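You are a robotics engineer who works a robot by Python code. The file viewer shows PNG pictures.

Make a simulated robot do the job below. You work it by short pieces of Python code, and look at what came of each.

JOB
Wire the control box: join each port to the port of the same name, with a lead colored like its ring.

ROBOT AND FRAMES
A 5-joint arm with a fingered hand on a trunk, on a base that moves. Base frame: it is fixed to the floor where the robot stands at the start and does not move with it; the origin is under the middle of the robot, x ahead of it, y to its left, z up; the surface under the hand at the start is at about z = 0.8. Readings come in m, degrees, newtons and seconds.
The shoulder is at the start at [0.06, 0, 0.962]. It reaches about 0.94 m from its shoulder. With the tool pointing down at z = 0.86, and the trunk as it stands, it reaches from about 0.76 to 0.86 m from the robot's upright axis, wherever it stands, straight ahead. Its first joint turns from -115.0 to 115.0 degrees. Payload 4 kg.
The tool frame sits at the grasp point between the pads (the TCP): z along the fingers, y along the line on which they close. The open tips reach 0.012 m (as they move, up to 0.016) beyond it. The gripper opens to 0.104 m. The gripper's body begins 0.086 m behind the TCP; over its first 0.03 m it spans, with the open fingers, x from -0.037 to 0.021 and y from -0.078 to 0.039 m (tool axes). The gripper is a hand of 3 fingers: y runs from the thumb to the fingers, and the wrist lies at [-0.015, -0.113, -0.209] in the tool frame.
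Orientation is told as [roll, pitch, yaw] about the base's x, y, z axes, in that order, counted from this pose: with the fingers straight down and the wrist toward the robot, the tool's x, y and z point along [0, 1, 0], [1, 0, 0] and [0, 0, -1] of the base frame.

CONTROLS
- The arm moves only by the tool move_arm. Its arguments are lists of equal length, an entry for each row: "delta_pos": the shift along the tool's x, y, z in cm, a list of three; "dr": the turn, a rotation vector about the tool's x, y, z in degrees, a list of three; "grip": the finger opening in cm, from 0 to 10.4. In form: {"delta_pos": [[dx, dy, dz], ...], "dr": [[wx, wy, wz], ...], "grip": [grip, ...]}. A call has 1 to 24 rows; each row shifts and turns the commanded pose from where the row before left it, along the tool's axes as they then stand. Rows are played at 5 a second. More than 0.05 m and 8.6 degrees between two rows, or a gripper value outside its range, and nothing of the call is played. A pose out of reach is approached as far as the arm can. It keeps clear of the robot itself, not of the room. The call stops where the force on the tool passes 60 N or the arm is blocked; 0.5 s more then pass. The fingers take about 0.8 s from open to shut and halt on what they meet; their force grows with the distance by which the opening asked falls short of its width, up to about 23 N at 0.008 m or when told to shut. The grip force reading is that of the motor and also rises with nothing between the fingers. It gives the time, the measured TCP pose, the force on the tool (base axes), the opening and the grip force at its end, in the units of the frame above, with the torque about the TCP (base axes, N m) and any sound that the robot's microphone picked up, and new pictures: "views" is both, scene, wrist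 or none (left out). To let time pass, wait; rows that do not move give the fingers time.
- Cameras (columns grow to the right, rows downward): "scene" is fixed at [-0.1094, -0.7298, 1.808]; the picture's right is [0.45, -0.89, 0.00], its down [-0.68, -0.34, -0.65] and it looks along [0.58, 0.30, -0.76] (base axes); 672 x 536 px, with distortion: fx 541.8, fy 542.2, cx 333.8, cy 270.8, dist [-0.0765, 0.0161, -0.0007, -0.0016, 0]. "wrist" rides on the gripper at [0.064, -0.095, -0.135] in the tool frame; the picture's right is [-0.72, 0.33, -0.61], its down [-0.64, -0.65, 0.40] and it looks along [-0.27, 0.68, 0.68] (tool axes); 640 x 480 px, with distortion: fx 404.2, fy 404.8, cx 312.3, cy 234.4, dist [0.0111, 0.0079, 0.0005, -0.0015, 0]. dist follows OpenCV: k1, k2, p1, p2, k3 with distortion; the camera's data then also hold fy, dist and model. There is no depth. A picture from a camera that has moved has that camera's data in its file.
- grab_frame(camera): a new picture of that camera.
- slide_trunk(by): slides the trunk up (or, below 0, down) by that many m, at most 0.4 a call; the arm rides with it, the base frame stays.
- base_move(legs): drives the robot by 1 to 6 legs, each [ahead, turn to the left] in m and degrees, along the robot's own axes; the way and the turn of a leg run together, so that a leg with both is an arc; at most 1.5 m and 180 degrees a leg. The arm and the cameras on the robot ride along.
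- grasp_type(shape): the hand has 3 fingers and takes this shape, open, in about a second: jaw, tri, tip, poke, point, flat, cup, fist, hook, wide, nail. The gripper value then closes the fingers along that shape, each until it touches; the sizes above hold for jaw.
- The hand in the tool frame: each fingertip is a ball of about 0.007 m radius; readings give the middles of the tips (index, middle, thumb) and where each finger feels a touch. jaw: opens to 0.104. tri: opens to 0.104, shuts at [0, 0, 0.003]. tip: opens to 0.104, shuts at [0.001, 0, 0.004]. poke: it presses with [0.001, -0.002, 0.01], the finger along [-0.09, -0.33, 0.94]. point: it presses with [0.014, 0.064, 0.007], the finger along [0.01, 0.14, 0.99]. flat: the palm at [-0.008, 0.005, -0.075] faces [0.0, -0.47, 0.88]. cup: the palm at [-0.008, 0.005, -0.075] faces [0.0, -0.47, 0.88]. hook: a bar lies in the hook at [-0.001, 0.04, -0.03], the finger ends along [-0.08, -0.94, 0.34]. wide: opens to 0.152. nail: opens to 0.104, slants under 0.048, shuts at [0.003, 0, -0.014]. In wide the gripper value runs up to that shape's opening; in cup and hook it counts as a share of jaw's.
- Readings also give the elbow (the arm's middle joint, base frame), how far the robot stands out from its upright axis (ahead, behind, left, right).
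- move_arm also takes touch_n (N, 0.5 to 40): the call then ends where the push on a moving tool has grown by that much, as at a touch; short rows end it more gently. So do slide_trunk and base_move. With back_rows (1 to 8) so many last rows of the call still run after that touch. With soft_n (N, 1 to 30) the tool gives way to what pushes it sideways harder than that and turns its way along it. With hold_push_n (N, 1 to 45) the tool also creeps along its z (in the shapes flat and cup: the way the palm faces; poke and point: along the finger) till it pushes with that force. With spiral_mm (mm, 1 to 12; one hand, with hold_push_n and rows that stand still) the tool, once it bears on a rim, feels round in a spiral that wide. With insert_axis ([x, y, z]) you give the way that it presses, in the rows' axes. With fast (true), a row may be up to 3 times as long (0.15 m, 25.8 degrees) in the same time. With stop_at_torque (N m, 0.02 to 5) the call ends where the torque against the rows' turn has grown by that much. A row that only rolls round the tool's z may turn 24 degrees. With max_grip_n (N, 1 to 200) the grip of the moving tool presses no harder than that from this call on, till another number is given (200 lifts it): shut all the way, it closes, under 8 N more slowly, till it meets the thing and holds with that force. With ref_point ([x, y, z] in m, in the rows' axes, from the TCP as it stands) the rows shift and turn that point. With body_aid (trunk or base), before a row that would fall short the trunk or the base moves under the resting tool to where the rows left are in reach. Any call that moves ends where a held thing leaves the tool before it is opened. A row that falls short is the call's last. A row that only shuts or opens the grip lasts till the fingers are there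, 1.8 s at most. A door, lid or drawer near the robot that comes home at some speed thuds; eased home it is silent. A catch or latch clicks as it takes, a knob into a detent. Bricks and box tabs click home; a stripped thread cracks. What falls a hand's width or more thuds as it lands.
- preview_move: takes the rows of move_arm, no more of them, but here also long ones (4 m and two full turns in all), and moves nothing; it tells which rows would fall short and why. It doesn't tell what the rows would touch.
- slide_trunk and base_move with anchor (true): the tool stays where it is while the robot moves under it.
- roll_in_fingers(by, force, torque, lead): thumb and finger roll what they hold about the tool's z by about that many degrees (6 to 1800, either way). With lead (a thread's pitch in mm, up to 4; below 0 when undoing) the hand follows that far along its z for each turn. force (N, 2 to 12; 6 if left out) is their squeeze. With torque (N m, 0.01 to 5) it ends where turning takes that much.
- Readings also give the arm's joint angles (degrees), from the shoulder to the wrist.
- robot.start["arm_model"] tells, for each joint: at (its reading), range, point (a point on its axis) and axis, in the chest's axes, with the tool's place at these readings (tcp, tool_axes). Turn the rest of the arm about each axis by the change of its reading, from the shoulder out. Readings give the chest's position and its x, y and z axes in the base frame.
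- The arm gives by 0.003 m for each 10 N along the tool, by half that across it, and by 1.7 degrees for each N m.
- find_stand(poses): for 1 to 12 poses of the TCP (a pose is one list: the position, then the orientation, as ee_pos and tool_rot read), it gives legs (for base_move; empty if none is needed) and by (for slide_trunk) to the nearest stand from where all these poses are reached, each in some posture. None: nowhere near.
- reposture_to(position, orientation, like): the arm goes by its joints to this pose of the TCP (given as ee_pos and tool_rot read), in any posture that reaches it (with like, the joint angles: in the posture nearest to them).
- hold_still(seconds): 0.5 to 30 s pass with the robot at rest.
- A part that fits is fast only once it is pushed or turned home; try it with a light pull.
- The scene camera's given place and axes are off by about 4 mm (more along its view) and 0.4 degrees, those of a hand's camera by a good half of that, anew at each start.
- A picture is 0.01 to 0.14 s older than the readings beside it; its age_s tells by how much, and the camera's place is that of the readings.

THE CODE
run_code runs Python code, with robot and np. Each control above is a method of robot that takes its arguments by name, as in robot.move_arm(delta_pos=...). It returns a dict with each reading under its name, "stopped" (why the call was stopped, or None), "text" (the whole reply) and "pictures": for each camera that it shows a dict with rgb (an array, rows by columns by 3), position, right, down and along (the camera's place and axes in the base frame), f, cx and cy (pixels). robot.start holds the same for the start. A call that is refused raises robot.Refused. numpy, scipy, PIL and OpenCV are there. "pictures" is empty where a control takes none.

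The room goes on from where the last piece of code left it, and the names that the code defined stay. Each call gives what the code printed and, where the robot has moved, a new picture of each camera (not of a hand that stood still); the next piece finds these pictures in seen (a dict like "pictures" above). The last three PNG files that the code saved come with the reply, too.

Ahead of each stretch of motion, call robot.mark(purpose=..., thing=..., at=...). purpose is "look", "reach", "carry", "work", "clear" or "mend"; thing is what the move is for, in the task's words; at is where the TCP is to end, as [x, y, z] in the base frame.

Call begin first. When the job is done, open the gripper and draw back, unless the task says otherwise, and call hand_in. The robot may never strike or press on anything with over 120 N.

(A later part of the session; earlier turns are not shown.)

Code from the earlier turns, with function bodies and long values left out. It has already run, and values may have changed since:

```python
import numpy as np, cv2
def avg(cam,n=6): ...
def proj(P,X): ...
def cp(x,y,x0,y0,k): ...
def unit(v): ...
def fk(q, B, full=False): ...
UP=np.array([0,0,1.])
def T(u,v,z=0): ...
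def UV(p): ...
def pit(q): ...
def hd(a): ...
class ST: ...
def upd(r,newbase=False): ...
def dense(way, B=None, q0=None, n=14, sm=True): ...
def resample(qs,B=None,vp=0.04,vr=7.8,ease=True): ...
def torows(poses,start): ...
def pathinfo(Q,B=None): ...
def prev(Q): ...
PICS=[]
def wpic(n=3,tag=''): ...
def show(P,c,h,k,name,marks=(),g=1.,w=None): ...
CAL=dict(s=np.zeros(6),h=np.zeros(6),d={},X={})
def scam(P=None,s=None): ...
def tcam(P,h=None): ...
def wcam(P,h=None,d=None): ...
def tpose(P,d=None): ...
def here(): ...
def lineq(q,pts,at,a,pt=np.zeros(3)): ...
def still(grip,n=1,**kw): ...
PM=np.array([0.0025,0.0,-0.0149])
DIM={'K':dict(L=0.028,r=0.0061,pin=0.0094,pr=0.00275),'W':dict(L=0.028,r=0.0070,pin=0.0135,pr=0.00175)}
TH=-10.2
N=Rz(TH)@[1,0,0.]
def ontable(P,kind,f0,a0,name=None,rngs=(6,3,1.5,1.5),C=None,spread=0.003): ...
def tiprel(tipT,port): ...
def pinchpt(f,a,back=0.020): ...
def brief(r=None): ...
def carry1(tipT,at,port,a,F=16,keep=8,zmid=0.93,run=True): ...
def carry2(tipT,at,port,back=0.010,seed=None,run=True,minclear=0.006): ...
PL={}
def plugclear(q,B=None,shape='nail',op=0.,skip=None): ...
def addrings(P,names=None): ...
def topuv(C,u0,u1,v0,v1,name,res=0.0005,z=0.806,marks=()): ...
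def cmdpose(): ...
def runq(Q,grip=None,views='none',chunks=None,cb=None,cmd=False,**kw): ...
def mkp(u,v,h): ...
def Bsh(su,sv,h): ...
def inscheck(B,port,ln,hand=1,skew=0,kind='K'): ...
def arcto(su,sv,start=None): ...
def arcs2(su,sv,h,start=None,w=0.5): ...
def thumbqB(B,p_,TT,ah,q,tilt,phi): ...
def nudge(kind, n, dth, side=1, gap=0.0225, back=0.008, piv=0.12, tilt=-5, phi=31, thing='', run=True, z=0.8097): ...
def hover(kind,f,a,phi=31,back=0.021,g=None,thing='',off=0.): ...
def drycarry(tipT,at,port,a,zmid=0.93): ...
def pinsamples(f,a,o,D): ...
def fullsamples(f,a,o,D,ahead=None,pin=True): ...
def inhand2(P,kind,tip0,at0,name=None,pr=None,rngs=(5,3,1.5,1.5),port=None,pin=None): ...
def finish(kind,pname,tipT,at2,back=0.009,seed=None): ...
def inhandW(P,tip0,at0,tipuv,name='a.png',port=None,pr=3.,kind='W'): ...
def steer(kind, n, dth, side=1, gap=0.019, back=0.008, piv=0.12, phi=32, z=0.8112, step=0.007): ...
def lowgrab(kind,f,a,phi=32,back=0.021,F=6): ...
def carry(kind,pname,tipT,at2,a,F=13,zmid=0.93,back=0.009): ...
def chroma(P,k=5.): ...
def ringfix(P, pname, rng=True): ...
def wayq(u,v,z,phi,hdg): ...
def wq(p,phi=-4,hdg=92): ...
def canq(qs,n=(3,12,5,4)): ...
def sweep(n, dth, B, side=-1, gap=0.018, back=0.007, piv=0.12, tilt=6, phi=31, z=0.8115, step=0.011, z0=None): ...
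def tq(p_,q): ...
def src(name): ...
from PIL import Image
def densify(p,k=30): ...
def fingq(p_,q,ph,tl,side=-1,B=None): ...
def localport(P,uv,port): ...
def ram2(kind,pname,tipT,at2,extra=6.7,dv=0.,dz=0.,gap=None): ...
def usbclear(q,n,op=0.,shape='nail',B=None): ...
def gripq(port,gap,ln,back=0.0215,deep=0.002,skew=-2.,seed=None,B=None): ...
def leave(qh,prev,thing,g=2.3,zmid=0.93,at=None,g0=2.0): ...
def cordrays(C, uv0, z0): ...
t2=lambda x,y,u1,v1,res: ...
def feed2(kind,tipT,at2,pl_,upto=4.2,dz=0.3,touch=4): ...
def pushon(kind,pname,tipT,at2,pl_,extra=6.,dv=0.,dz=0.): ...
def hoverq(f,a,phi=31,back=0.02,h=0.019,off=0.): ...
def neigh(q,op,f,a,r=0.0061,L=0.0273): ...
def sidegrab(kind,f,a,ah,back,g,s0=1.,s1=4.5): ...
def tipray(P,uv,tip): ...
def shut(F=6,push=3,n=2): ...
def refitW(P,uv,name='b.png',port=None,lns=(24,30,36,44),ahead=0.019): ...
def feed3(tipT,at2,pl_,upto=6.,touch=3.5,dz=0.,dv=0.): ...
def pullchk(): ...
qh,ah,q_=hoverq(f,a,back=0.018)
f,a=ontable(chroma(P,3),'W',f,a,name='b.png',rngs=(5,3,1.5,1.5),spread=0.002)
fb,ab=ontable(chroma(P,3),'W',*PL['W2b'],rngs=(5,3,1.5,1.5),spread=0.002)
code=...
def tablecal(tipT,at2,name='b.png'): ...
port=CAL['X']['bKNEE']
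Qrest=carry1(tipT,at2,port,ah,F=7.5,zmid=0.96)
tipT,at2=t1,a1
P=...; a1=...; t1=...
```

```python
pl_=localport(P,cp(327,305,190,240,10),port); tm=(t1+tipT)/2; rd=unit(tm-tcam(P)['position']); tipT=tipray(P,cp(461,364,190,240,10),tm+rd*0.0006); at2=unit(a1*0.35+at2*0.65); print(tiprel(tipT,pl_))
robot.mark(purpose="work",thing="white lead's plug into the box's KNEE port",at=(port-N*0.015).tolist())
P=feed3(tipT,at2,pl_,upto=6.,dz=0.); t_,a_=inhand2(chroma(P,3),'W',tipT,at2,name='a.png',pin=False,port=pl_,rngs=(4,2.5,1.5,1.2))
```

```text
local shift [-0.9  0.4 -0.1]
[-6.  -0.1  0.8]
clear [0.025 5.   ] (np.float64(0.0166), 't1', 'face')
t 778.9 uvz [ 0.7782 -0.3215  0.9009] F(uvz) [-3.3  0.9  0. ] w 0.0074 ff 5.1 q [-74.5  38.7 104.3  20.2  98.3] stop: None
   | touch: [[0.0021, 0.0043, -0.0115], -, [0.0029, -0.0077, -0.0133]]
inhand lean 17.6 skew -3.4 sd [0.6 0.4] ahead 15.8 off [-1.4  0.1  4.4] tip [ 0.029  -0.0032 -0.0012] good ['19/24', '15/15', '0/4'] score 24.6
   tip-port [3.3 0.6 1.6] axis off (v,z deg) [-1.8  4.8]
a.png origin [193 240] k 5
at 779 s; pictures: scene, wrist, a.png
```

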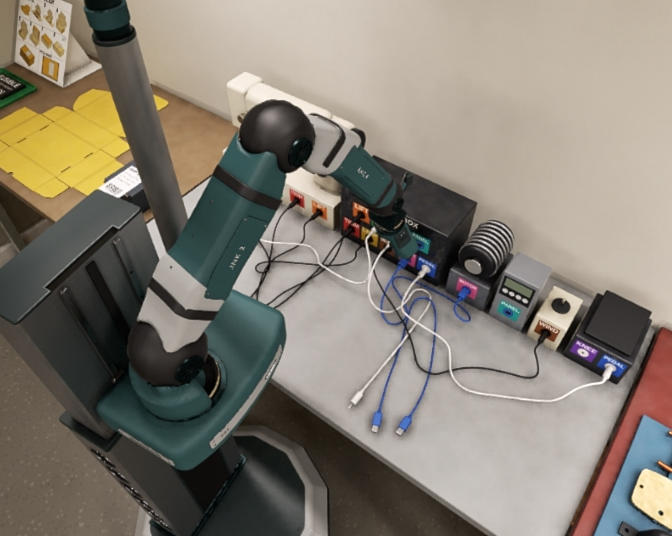

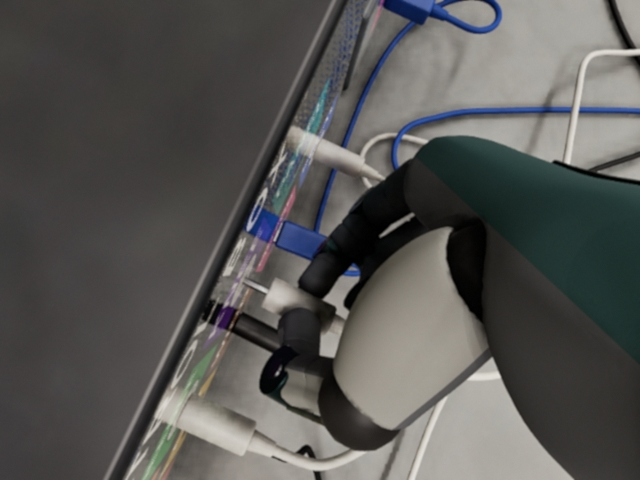

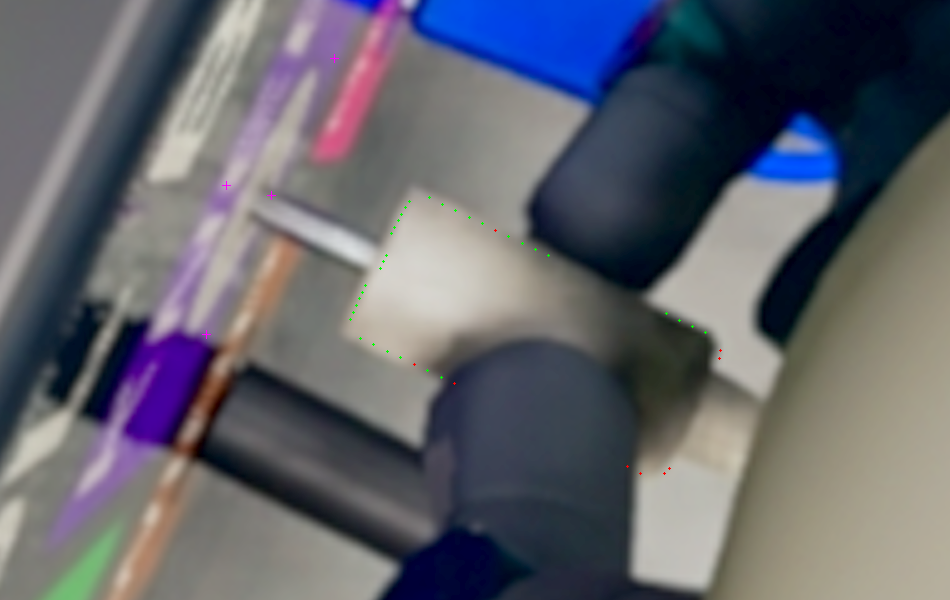

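```python
pl_=localport(P,cp(256,205,193,240,5),pl_); p,R=tpose(P); c=p+R@(t_-a_*0.029); e=UV(c-pl_)*1000; print('pinch point rel. hole',e.round(1))
tipT=R.T@(c+unit(pl_-c)*0.029-p); at2=R.T@unit(pl_-c); print(tiprel(tipT,pl_))
print(pushon('W','bKNEE',tipT,at2,pl_,extra=1.5,dv=float(np.clip(-e[1],-2,2))*0.6,dz=float(np.clip(-e[2],-2,2))*0.5))
```

```text
local shift [0.7 1.2 0.2]
pinch point rel. hole [-26.2   0.4  -1. ]
[ 2.7 -0.   0.1]
t 780.8 uvz [ 0.7876 -0.3239  0.9006] F(uvz) [-10.1   0.7  -0.3] w 0.0062 ff 13.2 q [-74.6  39.8 102.   21.6  98.4] stop: None
   | touch: [[0.0028, 0.0052, -0.0097], -, [0.0029, -0.0077, -0.0113]]
a.png origin 200 240 k 5
False
at 781 s; pictures: scene, wrist, a.png
```

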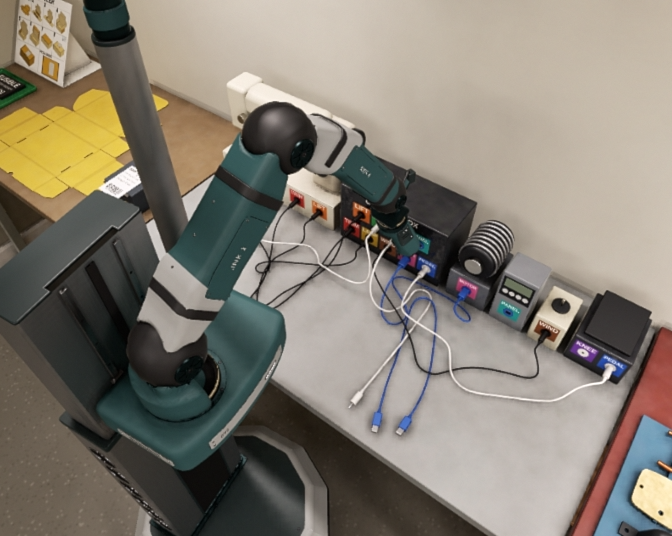

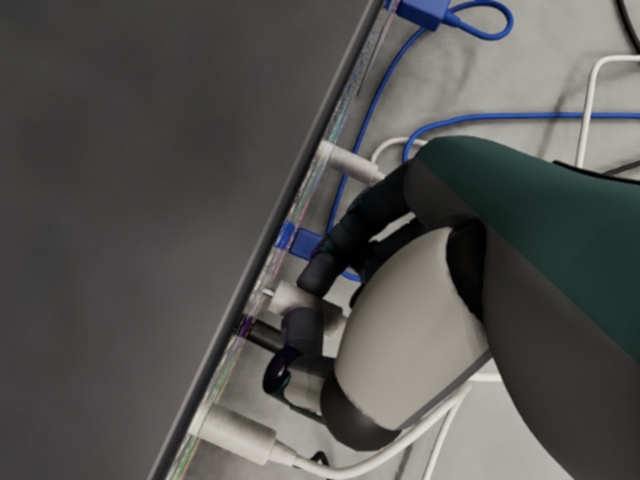

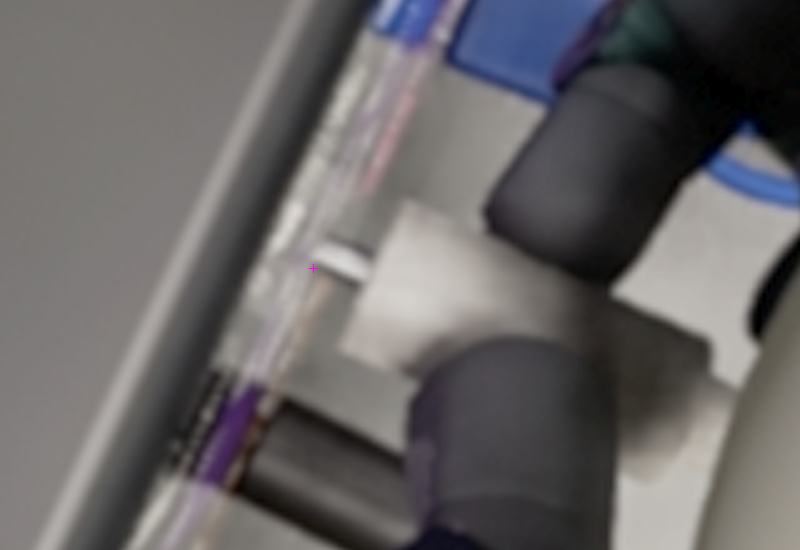

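```python
code='''
def deepgrip2(kind,pname,gap,ln=30,back=0.0215,deep=0.0016,g=1.9,F=13,skew=-2.):
    port=CAL['X'][pname]; q1,e=gripq(port,gap,ln,back=back,deep=deep,skew=skew); tgt=fk(q1,ST.B); q0=ST.q; print('regrip shift',(UV(tgt[0]-here()[0])*1000).round(1),'turn',(q1-q0).round(1),plugclear(q1,op=0.005))
    Q=[q0+(q1-q0)*t for t in (0.45,0.85,1,1)]; dp,dr=torows([fk(q,ST.B) for q in Q],cmdpose())
    r=upd(robot.move_arm(delta_pos=[[0,0,0]]+dp,dr=[[0,0,0]]+dr,grip=[g]*5)); ST.grip=g; brief()
    p,R=here(); e=UV(p+R@PM-tgt[0]-tgt[1]@PM)*1000; print('err',e.round(1))
    if np.linalg.norm(e)>2.8: wpic(tag='regrip'); return None,None
    still(0,1,max_grip_n=F); brief()
    if ST.r['finger_force']<F-2: still(0,2,max_grip_n=F); brief()
    P=wpic(tag='regrip2'); p,R=here(); show(P,(280,295),55,5,'b.png',w=80,g=.7,marks=proj(wcam(P),[port,port-N*0.03]))
    return R.T@(port+N*(DIM[kind]['pin']-gap)-p),R.T@N
'''
open('lib34.py','a').write(code); exec(code)
P=PICS[-1]; pl2=localport(P,cp(316,251,200,240,5),pl_); CAL['X']['bKNEE']=(pl2+pl_)/2; print(UV(CAL['X']['bKNEE']-port)*1000)
tipT,at2=deepgrip2('W','bKNEE',0.005,ln=29)
```

```text
local shift [ 0.4 -1.3 -0.1]
[-0.0435  0.9536 -0.0366]
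regrip shift [-6.2  5.7 -3.7] turn [-0.8 -1.6  6.2 -9.5  5. ] (np.float64(0.0174), 't1', 'face')
t 783.4 uvz [ 0.7815 -0.3184  0.8988] F(uvz) [ 0.8 -1.6  1. ] w 0.0198 ff 0.1 q [-75.3  38.1 108.   12.6 103.1] stop: None
   | touch: [-, [-0.0115, 0.0019, -0.0236], -]
err [ 0.  -0.3  1. ]
t 784.9 uvz [ 0.7811 -0.3187  0.8987] F(uvz) [-0.6 -3.2 -0.1] w 0.0078 ff 12.4 q [-75.3  38.1 108.   12.6 103.1] stop: None
   | meanF(uvz) [-0.4 -2.1  0.3]
   | touch: [[0.0046, 0.0064, -0.0135], -, [0.0032, -0.0071, -0.0154]]
b.png origin 200 240 k 5
at 785 s; pictures: scene, wrist, b.png
```

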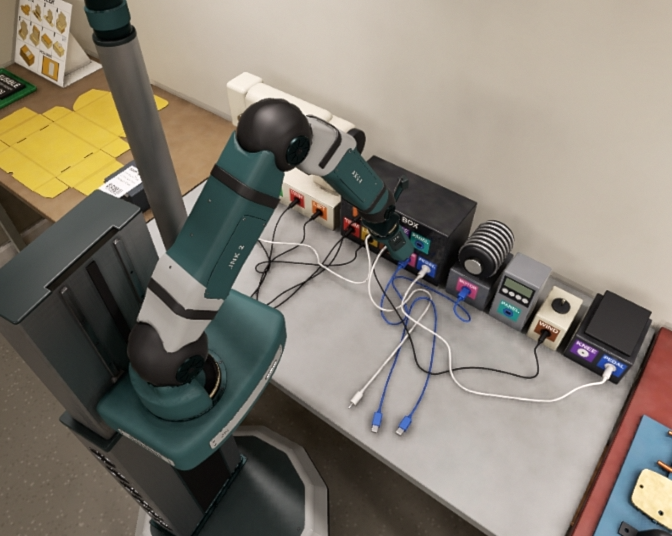

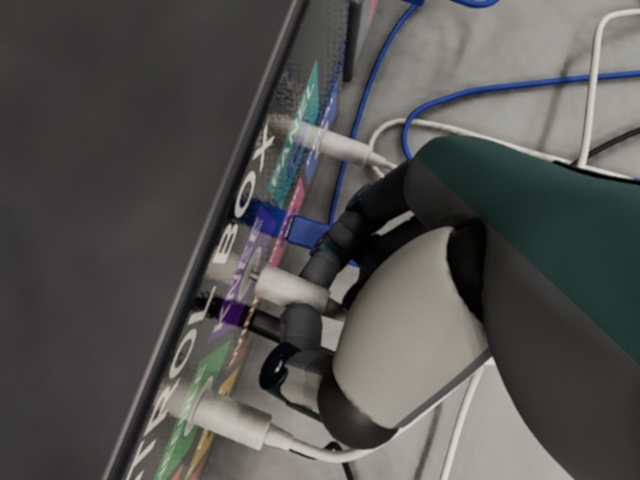

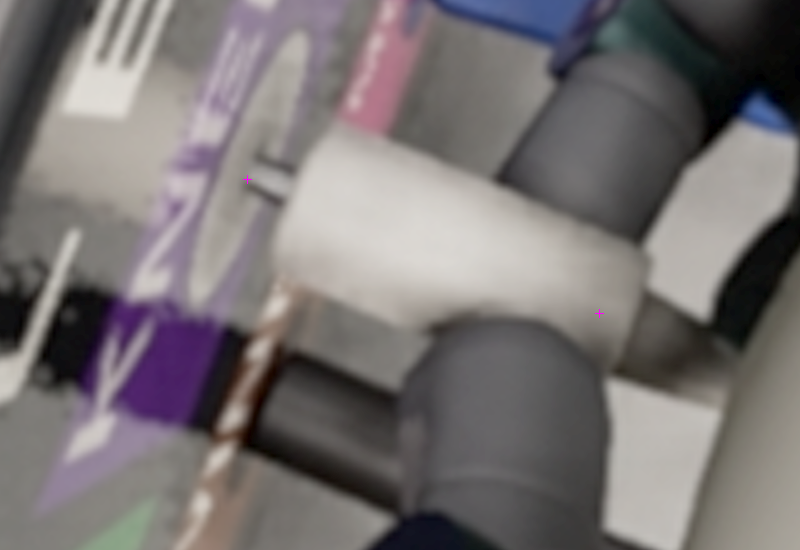

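```python
print(ram2('W','bKNEE',tipT,at2,dv=-1.1,dz=0.,gap=4.3,extra=7.6))
```

```text
t 786.6 uvz [ 0.7883 -0.3201  0.8991] F(uvz) [-11.1  -2.1  -0.6] w 0.0077 ff 13.4 q [-75.2  39.  106.6  12.8 103.3] stop: None
   | touch: [[0.0038, 0.0048, -0.0141], -, [0.0008, -0.0074, -0.0155]]
   | heard: snap
t 787.8 uvz [ 0.7867 -0.3195  0.8984] F(uvz) [ 0.4 -3.5 -0.8] w 0.0071 ff 13.4 q [-75.3  38.4 107.5  12.3 103.2] stop: None
   | meanF(uvz) [ 1.3 -2.5 -1.3]
   | touch: [[0.0041, 0.0064, -0.0134], -, [0.0031, -0.0059, -0.0161]]
t 788.6 uvz [ 0.7849 -0.3189  0.8997] F(uvz) [ 3.8 -3.1 -0.2] w 0.007 ff 13.2 q [-75.3  38.3 107.8  12.  103.1] stop: None
   | meanF(uvz) [ 3.9 -2.2 -0.6]
   | touch: [[0.0056, 0.0068, -0.013], -, [0.0038, -0.0069, -0.015]]
a.png origin 200 240 k 5
True
at 789 s; pictures: scene, wrist, a.png
```

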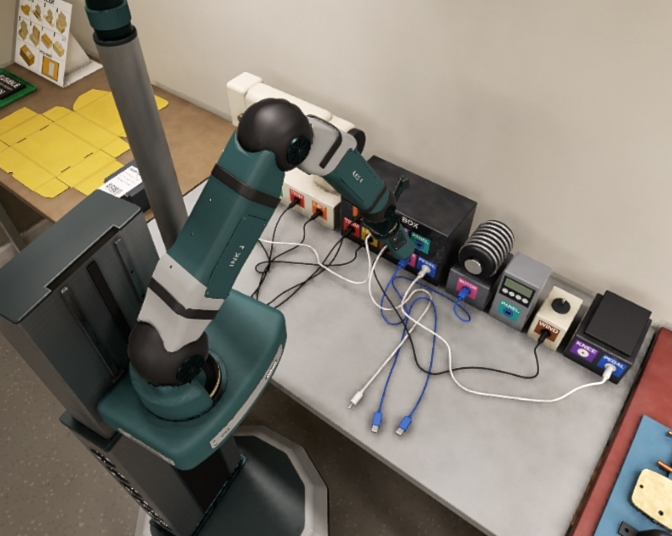

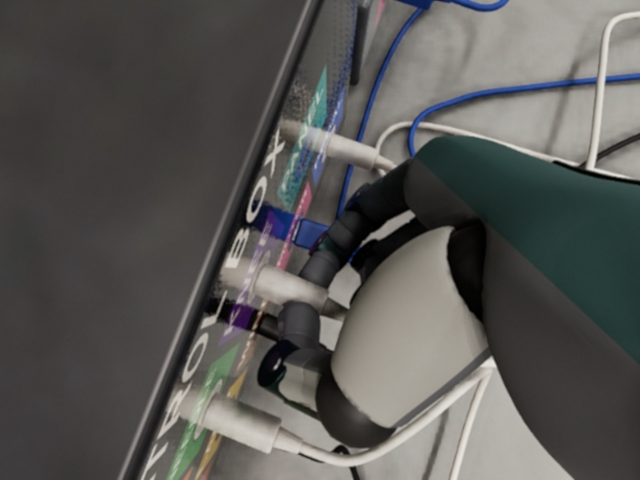

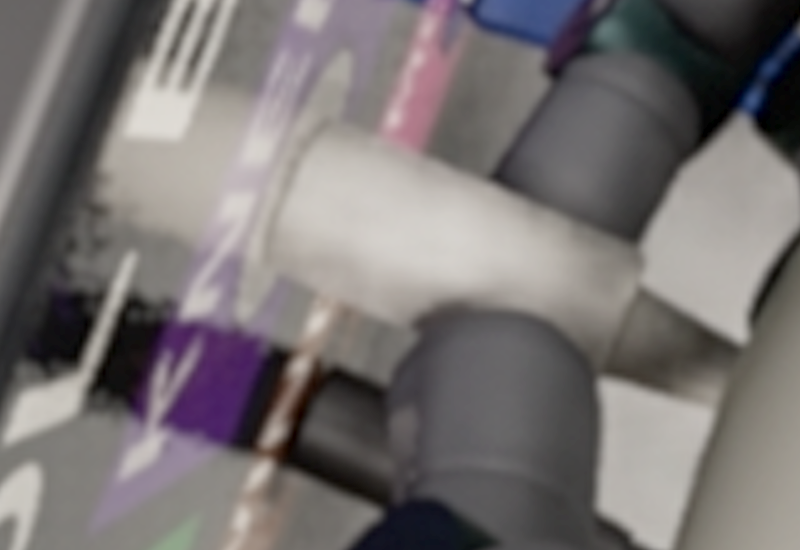

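```python
S=avg('scene',8); Cs=scam(S); PL['W2b']=ontable(None,'W',*PL['W2b'],C=Cs,rngs=(2,1.5,1,1),spread=0.001); print(UV(PL['W2b'][0]))
qh,ah,q_=hoverq(*PL['W2b'],back=0.0195)
P=leave(qh,"white plug in the box's KNEE port","the KNEE lead's other plug",g=2.3,g0=1.8,zmid=0.95)
f,a=ontable(chroma(P,3),'W',*PL['W2b'],name='b.png',rngs=(5,3,1.5,1.5),spread=0.002); print(UV(f),(hd(a)-TH)%360)
pc=pinchpt(f,a,0.0195); td=np.cross(UP,ah); topuv(wcam(P),0.39,0.54,-0.58,-0.41,'a.png',res=0.00018,z=0.805,marks=[pc+td*s_ for s_ in (0,0.02,0.03,0.04,0.05)])
```

```text
ontable front [ 0.3493 -0.5347  0.807 ] moved [ 0.3 -1.3] hd 169.5 pitch -0.8 good ['42/44', '12/15', '0/4'] score 47.7
[ 0.4385 -0.4644  0.807 ]
skew 26.9 e 0.0 [ -52.   60.  100.   70. -137.]
rows 32 min clear 0.036 part 6 row 31 qmin [ -74.   24.  102.   14. -137.] qmax [-52.  57. 117.  74. 100.]
t 796.9 uvz [ 0.4512 -0.4673  0.8139] F(uvz) [-0.9 -0.8 -0.5] w 0.023 ff 0.1 q [ -51.8   56.7  101.8   70.7 -137.4] stop: None
ontable front [ 0.3477 -0.5349  0.8072] moved [-1.6 -0.2] hd 170.9 pitch 0.5 good ['30/44', '15/15', '2/4'] score 41.6
b.png origin [205 253] k 5
[ 0.4369 -0.4649  0.8072] 181.12763443558583
at 797 s; pictures: scene, wrist, b.png, a.png
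```

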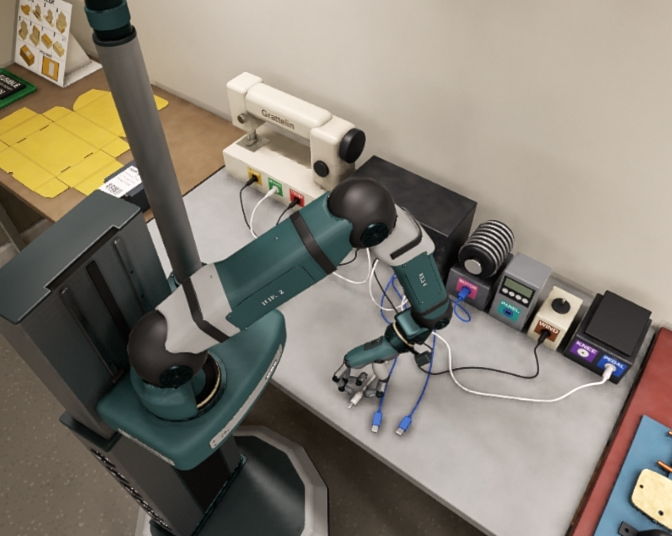

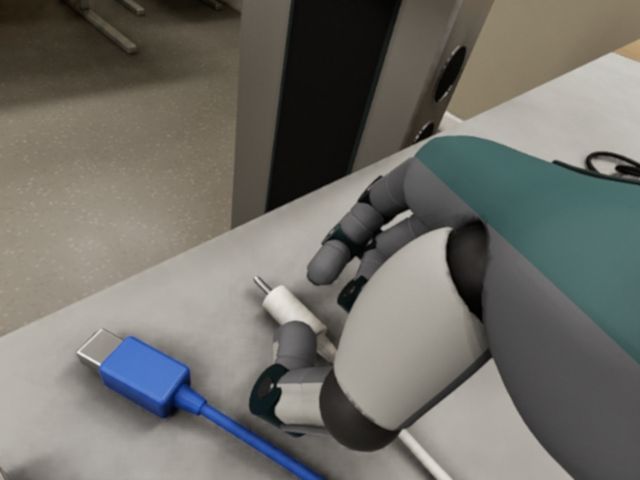

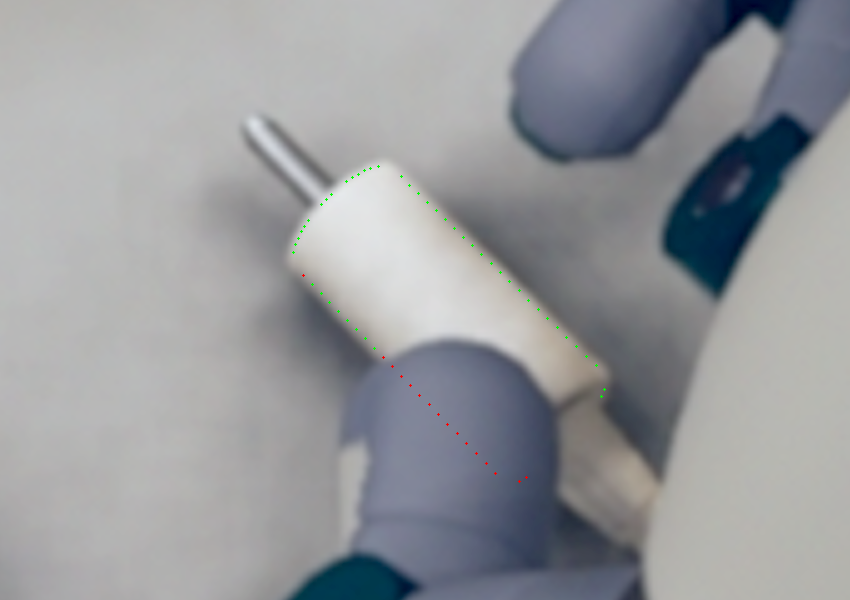

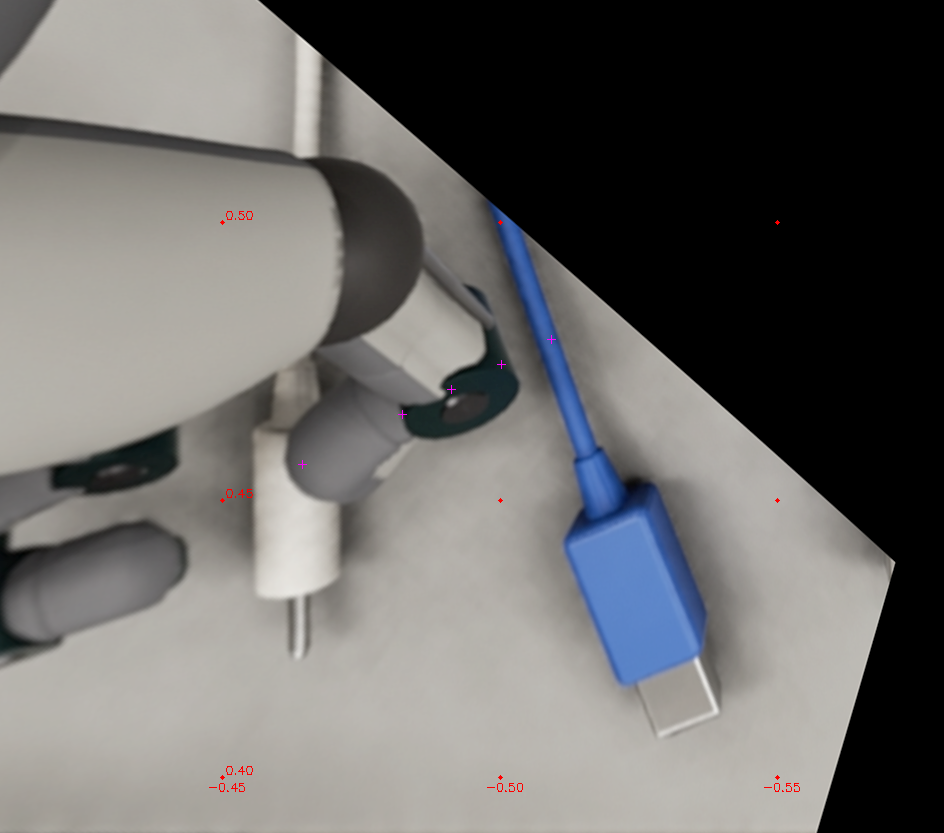

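```python
PL['W2b']=(f,a); PB2=P
tipT,at2=sidegrab('W',f,a,ah,0.0208,2.3,s0=1.0,s1=4.0)
if tipT is not None: tipT,at2=tablecal(tipT,at2); print(inscheck(ST.B,CAL['X']['dKNEE'],31),inscheck(ST.B,CAL['X']['dKNEE'],26))
```

```text
t 799.8 uvz [ 0.4518 -0.4622  0.796 ] F(uvz) [ 0.  -0.1  2.6] w 0.0227 ff 0.0 q [ -52.5   59.3  100.6   69.7 -136.6] stop: stopped in row 12: the force on the tool changed by as much as was asked
   | touch: [-, -, [-0.0022, -0.0206, -0.0066]]
tips-pc mm [[-0.6, -22.8, 1.0], [-1.6, 14.6, 0.2]]
t 801.8 uvz [ 0.4529 -0.4624  0.7937] F(uvz) [-0.4 -0.5  2.4] w 0.0098 ff 5.6 q [ -52.5   59.5  100.5   69.5 -136.6] stop: None
   | meanF(uvz) [0.6 0.4 2.8]
   | touch: [[0.0057, 0.0064, -0.0098], -, [0.0025, -0.0082, -0.015]]
[[0.365, -0.524, 0.8078], [0.3735, -0.5469, 0.8071]]
inhand lean 27.8 skew 4.5 sd [0.9 0.6] ahead 19.9 off [-0.6  0.   1.1] tip [0.032  0.0017 0.0024] good ['21/24', '13/15', '2/4', '14/24'] score 45.6
a.png origin [173 223] k 5
ontable front [ 0.349  -0.5402  0.8069] moved [-0.3  0.7] hd -167.8 pitch 2.6 good ['30/44', '14/15', '1/4'] score 39.7
b.png origin [202 234] k 5
table-based tip [0.031  0.0025 0.0041] lean 31.9 skew 5.2 ahead 20.1
e 0.0 q [-38.  73.  53.  20.  61.] tilt 16 clr 0.015 plugs 0.0061 t1 face / 0.0029 e 0.0 q [-38.  76.  44.  31.  59.] tilt 19 clr 0.012 plugs 0.0051 i2 dPEDAL / 0.0012
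at 802 s; pictures: scene, wrist, a.png, b.png
```

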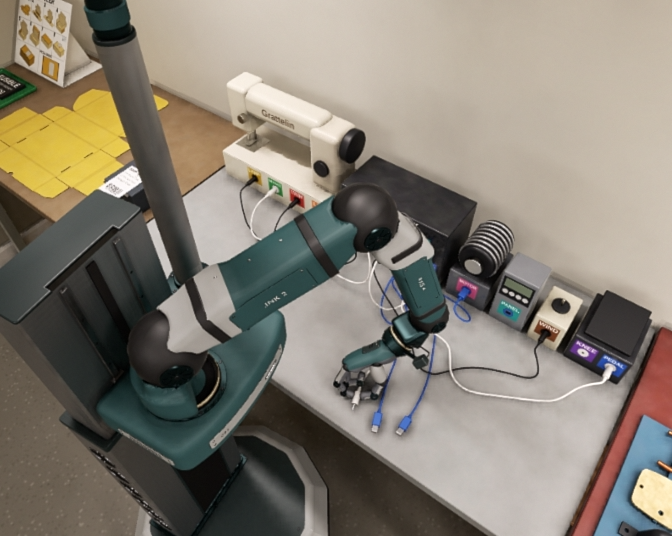

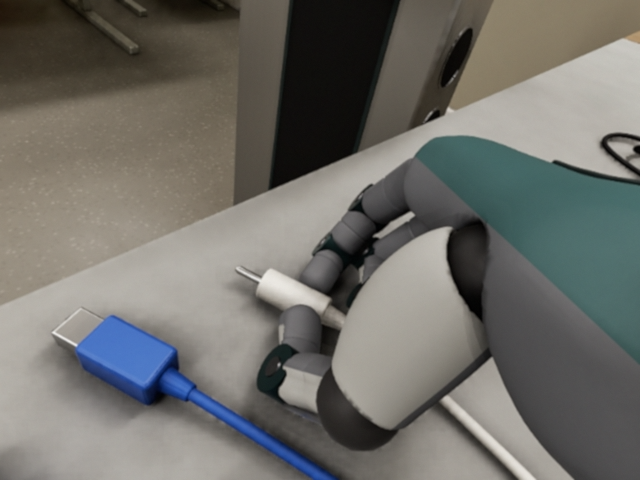

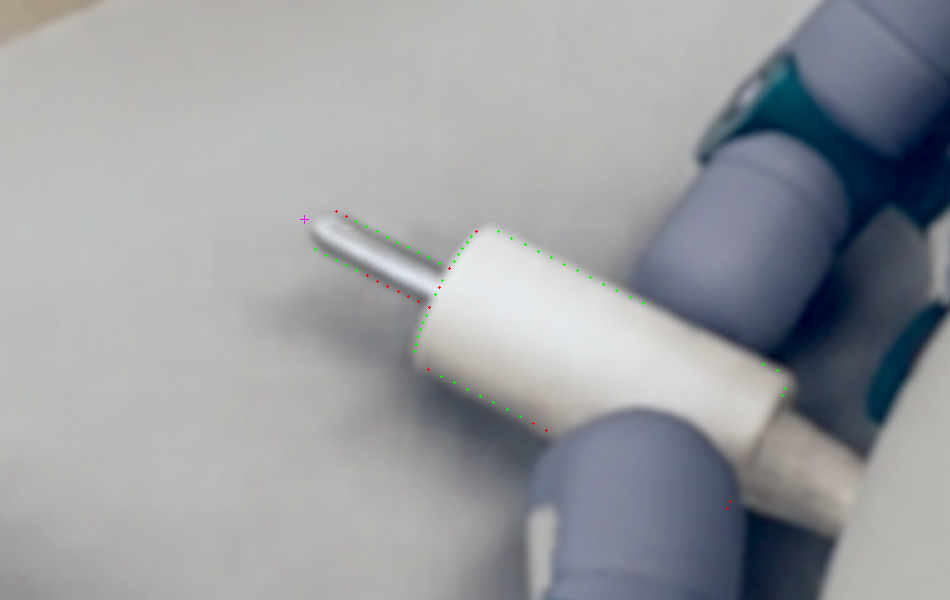

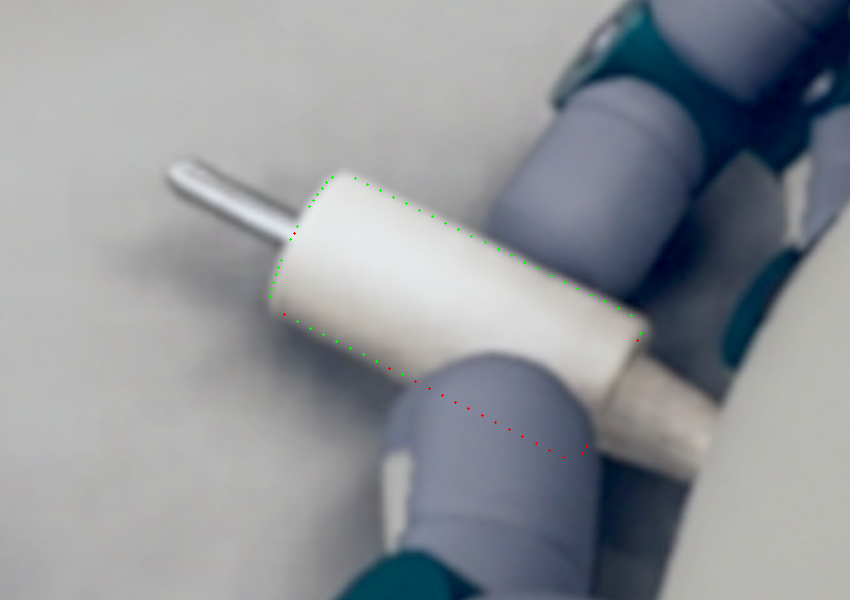

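```python
port=CAL['X']['dKNEE']; p,R=here(); pm=p+R@PM
Ql=lineq(ST.q,[pm+UP*h for h in (0.004,0.012,0.022)],R.T@ah,ah,PM); q=Ql[-1]; p1=fk(q,ST.B)[0]
way=[(p1+T(0.008,-0.015,0.05),pit(q)-3,q[4]-2),(T(0.475,-0.60,0.88),215,-146),(T(0.48,-0.725,0.885),200,-140)]
Q=np.r_[Ql,resample(dense(way,q0=q),vp=0.028)]; pathinfo(Q[3:]); prev(Q)
robot.mark(purpose="carry",thing="KNEE lead's other plug to the pedal's KNEE port",at=way[-1][0].tolist())
r=runq(Q,max_grip_n=7.5); brief(); P=wpic(4,tag='carry'); t_,a_=inhand2(chroma(P,3),'W',tipT,at2,name='b.png',pin=False,rngs=(5,2.5,1.5,1.2))
S=avg('scene',6); topuv(scam(S),0.38,0.86,-0.90,-0.22,'a.png',res=0.0006)
```

```text
rows 12 min clear 0.053 part 6 row 0 qmin [ -52.   48.   80.   68. -144.] qmax [ -27.   54.  103.   74. -137.]
every row is in reach
fingertips at the last pose, as now bent (base frame): [[0.346, -0.783, 0.894], [0.369, -0.785, 0.934], [0.345, -0.805, 0.904]]
t 805.4 uvz [ 0.479  -0.7254  0.8853] F(uvz) [ 0.2 -0.5 -0.1] w 0.007 ff 7.4 q [ -27.1   51.6   80.3   68.1 -140.2] stop: None
   | touch: [[0.0045, 0.0033, -0.0121], -, [0.0028, -0.0076, -0.0127]]
inhand lean 24.6 skew 1.3 sd [1.7 1.4] ahead 19.8 off [-1.2 -0.   2.7] tip [ 0.0328 -0.0015  0.0023] good ['3/24', '13/15', '2/4'] score 14.4
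b.png origin [180 232] k 5
at 807 s; pictures: scene, wrist, b.png, a.png
```

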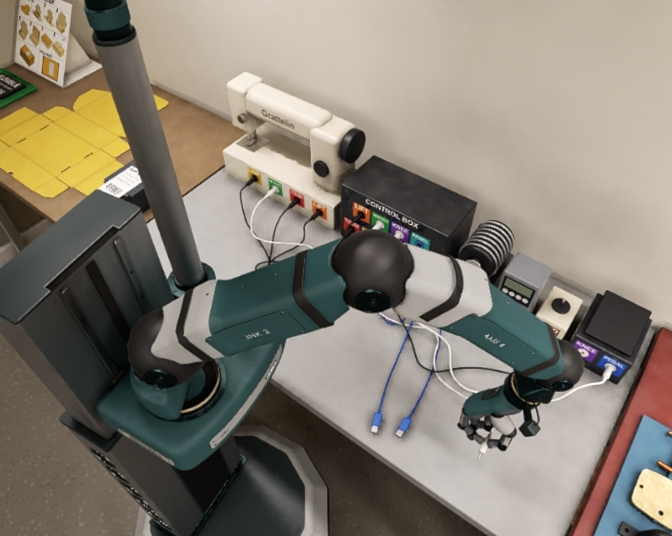

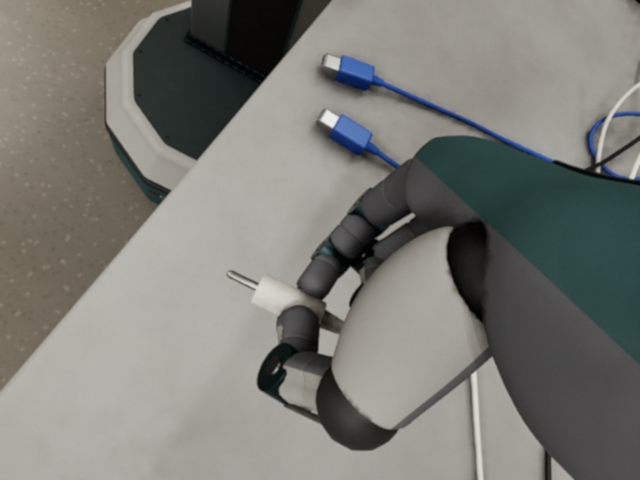

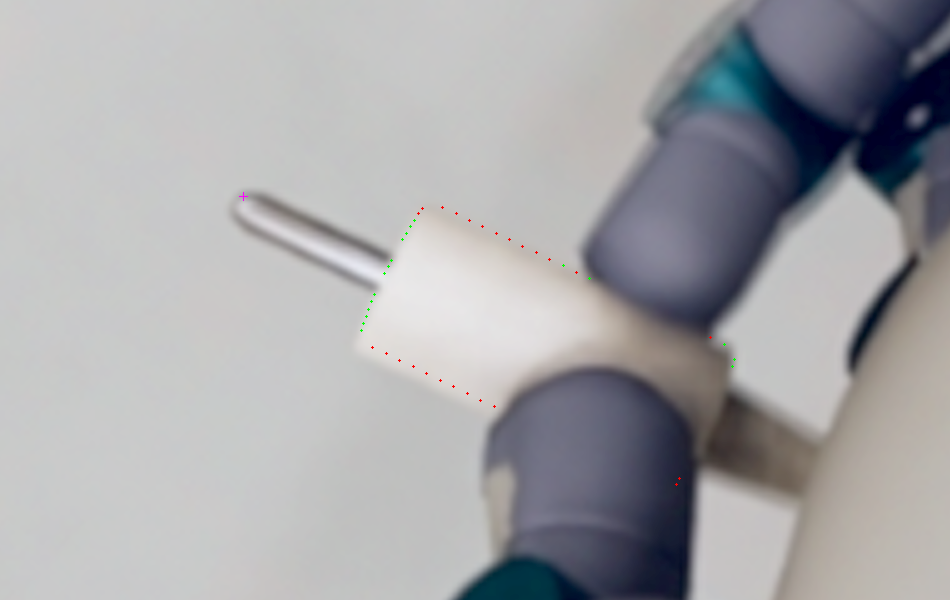

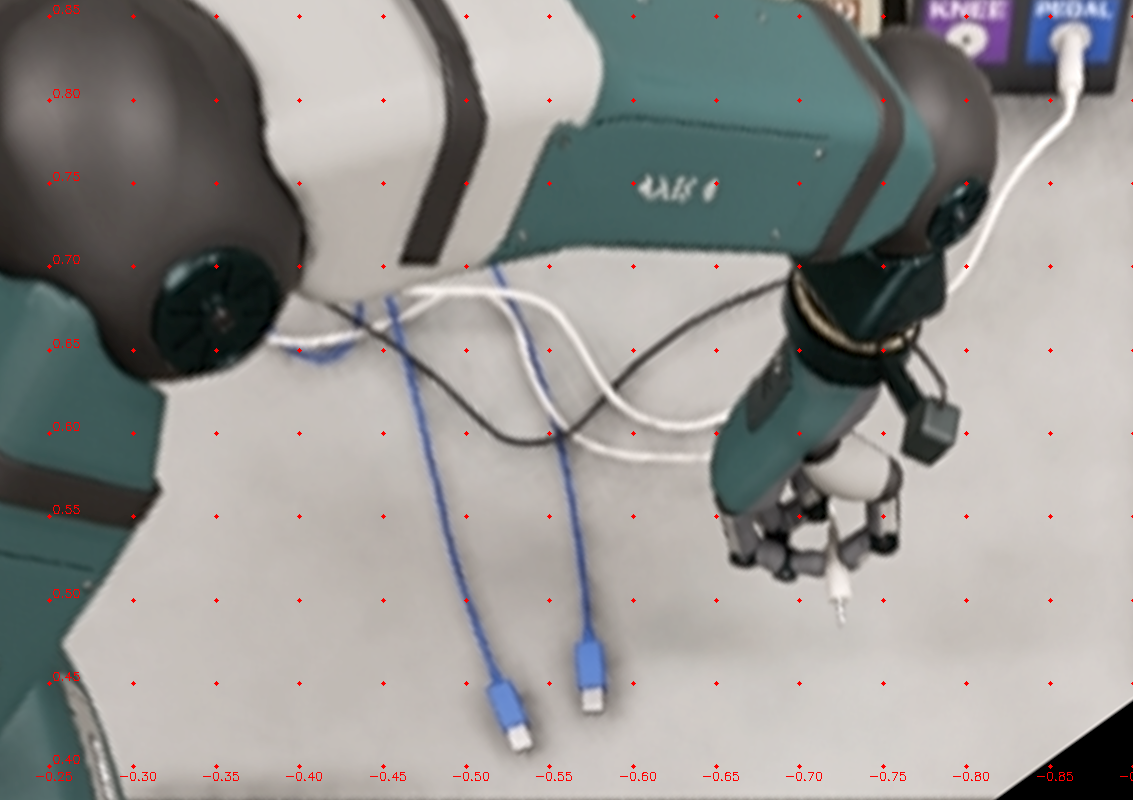

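```python
import inspect
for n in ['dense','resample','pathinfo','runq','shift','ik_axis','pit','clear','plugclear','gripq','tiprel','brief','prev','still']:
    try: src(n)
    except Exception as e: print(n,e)
P=wpic(4,tag='pre'); Image.fromarray(P['rgb']).save('a.png')
C=avg('scene',6); Image.fromarray(C['rgb']).resize((1344,1072),Image.BICUBIC).save('b.png')
print(tipT,at2,t_,a_)
carry2(tipT,at2,port,back=0.008,seed=np.array([-38,73,53,20,61.]),run=False)
```

```text
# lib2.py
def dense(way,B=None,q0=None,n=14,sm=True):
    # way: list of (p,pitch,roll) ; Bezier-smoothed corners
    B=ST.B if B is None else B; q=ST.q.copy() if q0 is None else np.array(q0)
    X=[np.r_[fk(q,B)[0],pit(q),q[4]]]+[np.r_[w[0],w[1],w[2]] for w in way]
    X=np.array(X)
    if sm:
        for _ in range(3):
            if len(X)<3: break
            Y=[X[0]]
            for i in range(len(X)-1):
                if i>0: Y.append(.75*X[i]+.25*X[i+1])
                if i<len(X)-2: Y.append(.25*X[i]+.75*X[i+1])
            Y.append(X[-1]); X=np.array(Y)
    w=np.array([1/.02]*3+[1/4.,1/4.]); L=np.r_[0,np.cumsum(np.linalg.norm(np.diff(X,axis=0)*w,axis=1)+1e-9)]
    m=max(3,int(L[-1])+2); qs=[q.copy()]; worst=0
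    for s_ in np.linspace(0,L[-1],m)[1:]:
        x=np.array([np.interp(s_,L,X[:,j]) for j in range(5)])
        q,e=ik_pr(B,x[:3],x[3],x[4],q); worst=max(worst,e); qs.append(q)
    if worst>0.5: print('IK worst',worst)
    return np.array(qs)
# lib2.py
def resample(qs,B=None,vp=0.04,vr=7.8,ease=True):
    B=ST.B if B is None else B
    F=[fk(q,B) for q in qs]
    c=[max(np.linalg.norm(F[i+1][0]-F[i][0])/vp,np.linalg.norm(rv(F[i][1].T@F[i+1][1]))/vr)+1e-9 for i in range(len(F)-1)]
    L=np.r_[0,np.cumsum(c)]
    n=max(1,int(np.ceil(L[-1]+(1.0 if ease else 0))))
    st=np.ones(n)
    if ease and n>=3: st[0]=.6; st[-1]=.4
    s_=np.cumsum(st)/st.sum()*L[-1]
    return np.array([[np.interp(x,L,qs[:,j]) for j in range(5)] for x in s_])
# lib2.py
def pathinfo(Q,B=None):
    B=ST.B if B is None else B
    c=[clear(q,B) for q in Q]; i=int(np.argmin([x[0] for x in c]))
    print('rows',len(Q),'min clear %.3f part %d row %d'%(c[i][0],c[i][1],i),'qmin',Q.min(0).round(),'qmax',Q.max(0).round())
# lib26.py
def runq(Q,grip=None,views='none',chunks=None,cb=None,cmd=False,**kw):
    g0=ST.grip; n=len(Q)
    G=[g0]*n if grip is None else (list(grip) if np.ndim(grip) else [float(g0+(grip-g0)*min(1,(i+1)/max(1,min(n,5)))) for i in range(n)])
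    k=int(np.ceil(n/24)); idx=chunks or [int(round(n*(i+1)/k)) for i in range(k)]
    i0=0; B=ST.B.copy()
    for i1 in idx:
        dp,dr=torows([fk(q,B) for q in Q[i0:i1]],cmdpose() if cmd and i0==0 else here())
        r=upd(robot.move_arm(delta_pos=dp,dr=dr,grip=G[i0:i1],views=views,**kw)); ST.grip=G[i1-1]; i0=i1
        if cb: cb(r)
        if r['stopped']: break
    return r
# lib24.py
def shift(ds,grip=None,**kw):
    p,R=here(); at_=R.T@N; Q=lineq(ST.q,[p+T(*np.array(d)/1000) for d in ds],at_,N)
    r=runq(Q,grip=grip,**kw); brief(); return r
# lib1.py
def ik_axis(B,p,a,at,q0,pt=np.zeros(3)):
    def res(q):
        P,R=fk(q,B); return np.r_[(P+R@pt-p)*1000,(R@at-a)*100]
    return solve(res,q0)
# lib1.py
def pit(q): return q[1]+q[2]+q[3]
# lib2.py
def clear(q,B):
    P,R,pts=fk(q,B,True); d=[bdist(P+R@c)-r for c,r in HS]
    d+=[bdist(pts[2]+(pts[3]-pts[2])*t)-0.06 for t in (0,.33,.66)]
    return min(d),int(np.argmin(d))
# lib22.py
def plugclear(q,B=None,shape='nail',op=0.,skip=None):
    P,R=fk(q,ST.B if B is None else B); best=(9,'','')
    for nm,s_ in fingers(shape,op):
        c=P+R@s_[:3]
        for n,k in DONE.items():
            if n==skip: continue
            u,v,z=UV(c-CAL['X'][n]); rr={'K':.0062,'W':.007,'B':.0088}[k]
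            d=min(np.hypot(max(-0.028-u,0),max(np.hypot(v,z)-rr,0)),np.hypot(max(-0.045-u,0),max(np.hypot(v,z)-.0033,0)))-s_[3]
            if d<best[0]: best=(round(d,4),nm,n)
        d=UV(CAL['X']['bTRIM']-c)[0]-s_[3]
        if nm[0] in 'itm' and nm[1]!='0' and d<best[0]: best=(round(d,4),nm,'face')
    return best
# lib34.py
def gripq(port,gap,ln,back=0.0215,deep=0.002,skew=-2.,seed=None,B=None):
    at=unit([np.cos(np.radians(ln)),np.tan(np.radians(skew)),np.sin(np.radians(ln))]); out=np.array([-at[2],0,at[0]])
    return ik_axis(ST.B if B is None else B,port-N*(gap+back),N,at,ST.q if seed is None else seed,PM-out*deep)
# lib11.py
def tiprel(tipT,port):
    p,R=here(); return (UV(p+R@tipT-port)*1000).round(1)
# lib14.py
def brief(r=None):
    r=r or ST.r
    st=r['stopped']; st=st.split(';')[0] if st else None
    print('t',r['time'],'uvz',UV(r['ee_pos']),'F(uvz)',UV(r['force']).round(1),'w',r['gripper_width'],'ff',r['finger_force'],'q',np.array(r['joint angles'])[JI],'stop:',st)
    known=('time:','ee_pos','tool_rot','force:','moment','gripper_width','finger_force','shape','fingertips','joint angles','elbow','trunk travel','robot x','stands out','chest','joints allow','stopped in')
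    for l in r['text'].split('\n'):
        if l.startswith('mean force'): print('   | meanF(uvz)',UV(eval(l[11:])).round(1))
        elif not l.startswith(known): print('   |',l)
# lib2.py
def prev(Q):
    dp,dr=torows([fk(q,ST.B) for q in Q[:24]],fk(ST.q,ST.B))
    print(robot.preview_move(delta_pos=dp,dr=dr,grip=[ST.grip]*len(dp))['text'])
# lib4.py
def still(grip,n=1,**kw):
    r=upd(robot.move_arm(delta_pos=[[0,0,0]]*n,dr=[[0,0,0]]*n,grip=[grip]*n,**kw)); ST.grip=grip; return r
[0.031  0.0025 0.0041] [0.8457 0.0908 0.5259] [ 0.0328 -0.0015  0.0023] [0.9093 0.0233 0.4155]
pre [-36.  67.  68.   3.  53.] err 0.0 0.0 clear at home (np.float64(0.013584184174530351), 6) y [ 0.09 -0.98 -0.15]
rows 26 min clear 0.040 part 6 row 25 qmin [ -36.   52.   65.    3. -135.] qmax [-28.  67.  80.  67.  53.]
at 807 s; pictures: a.png, b.png
```

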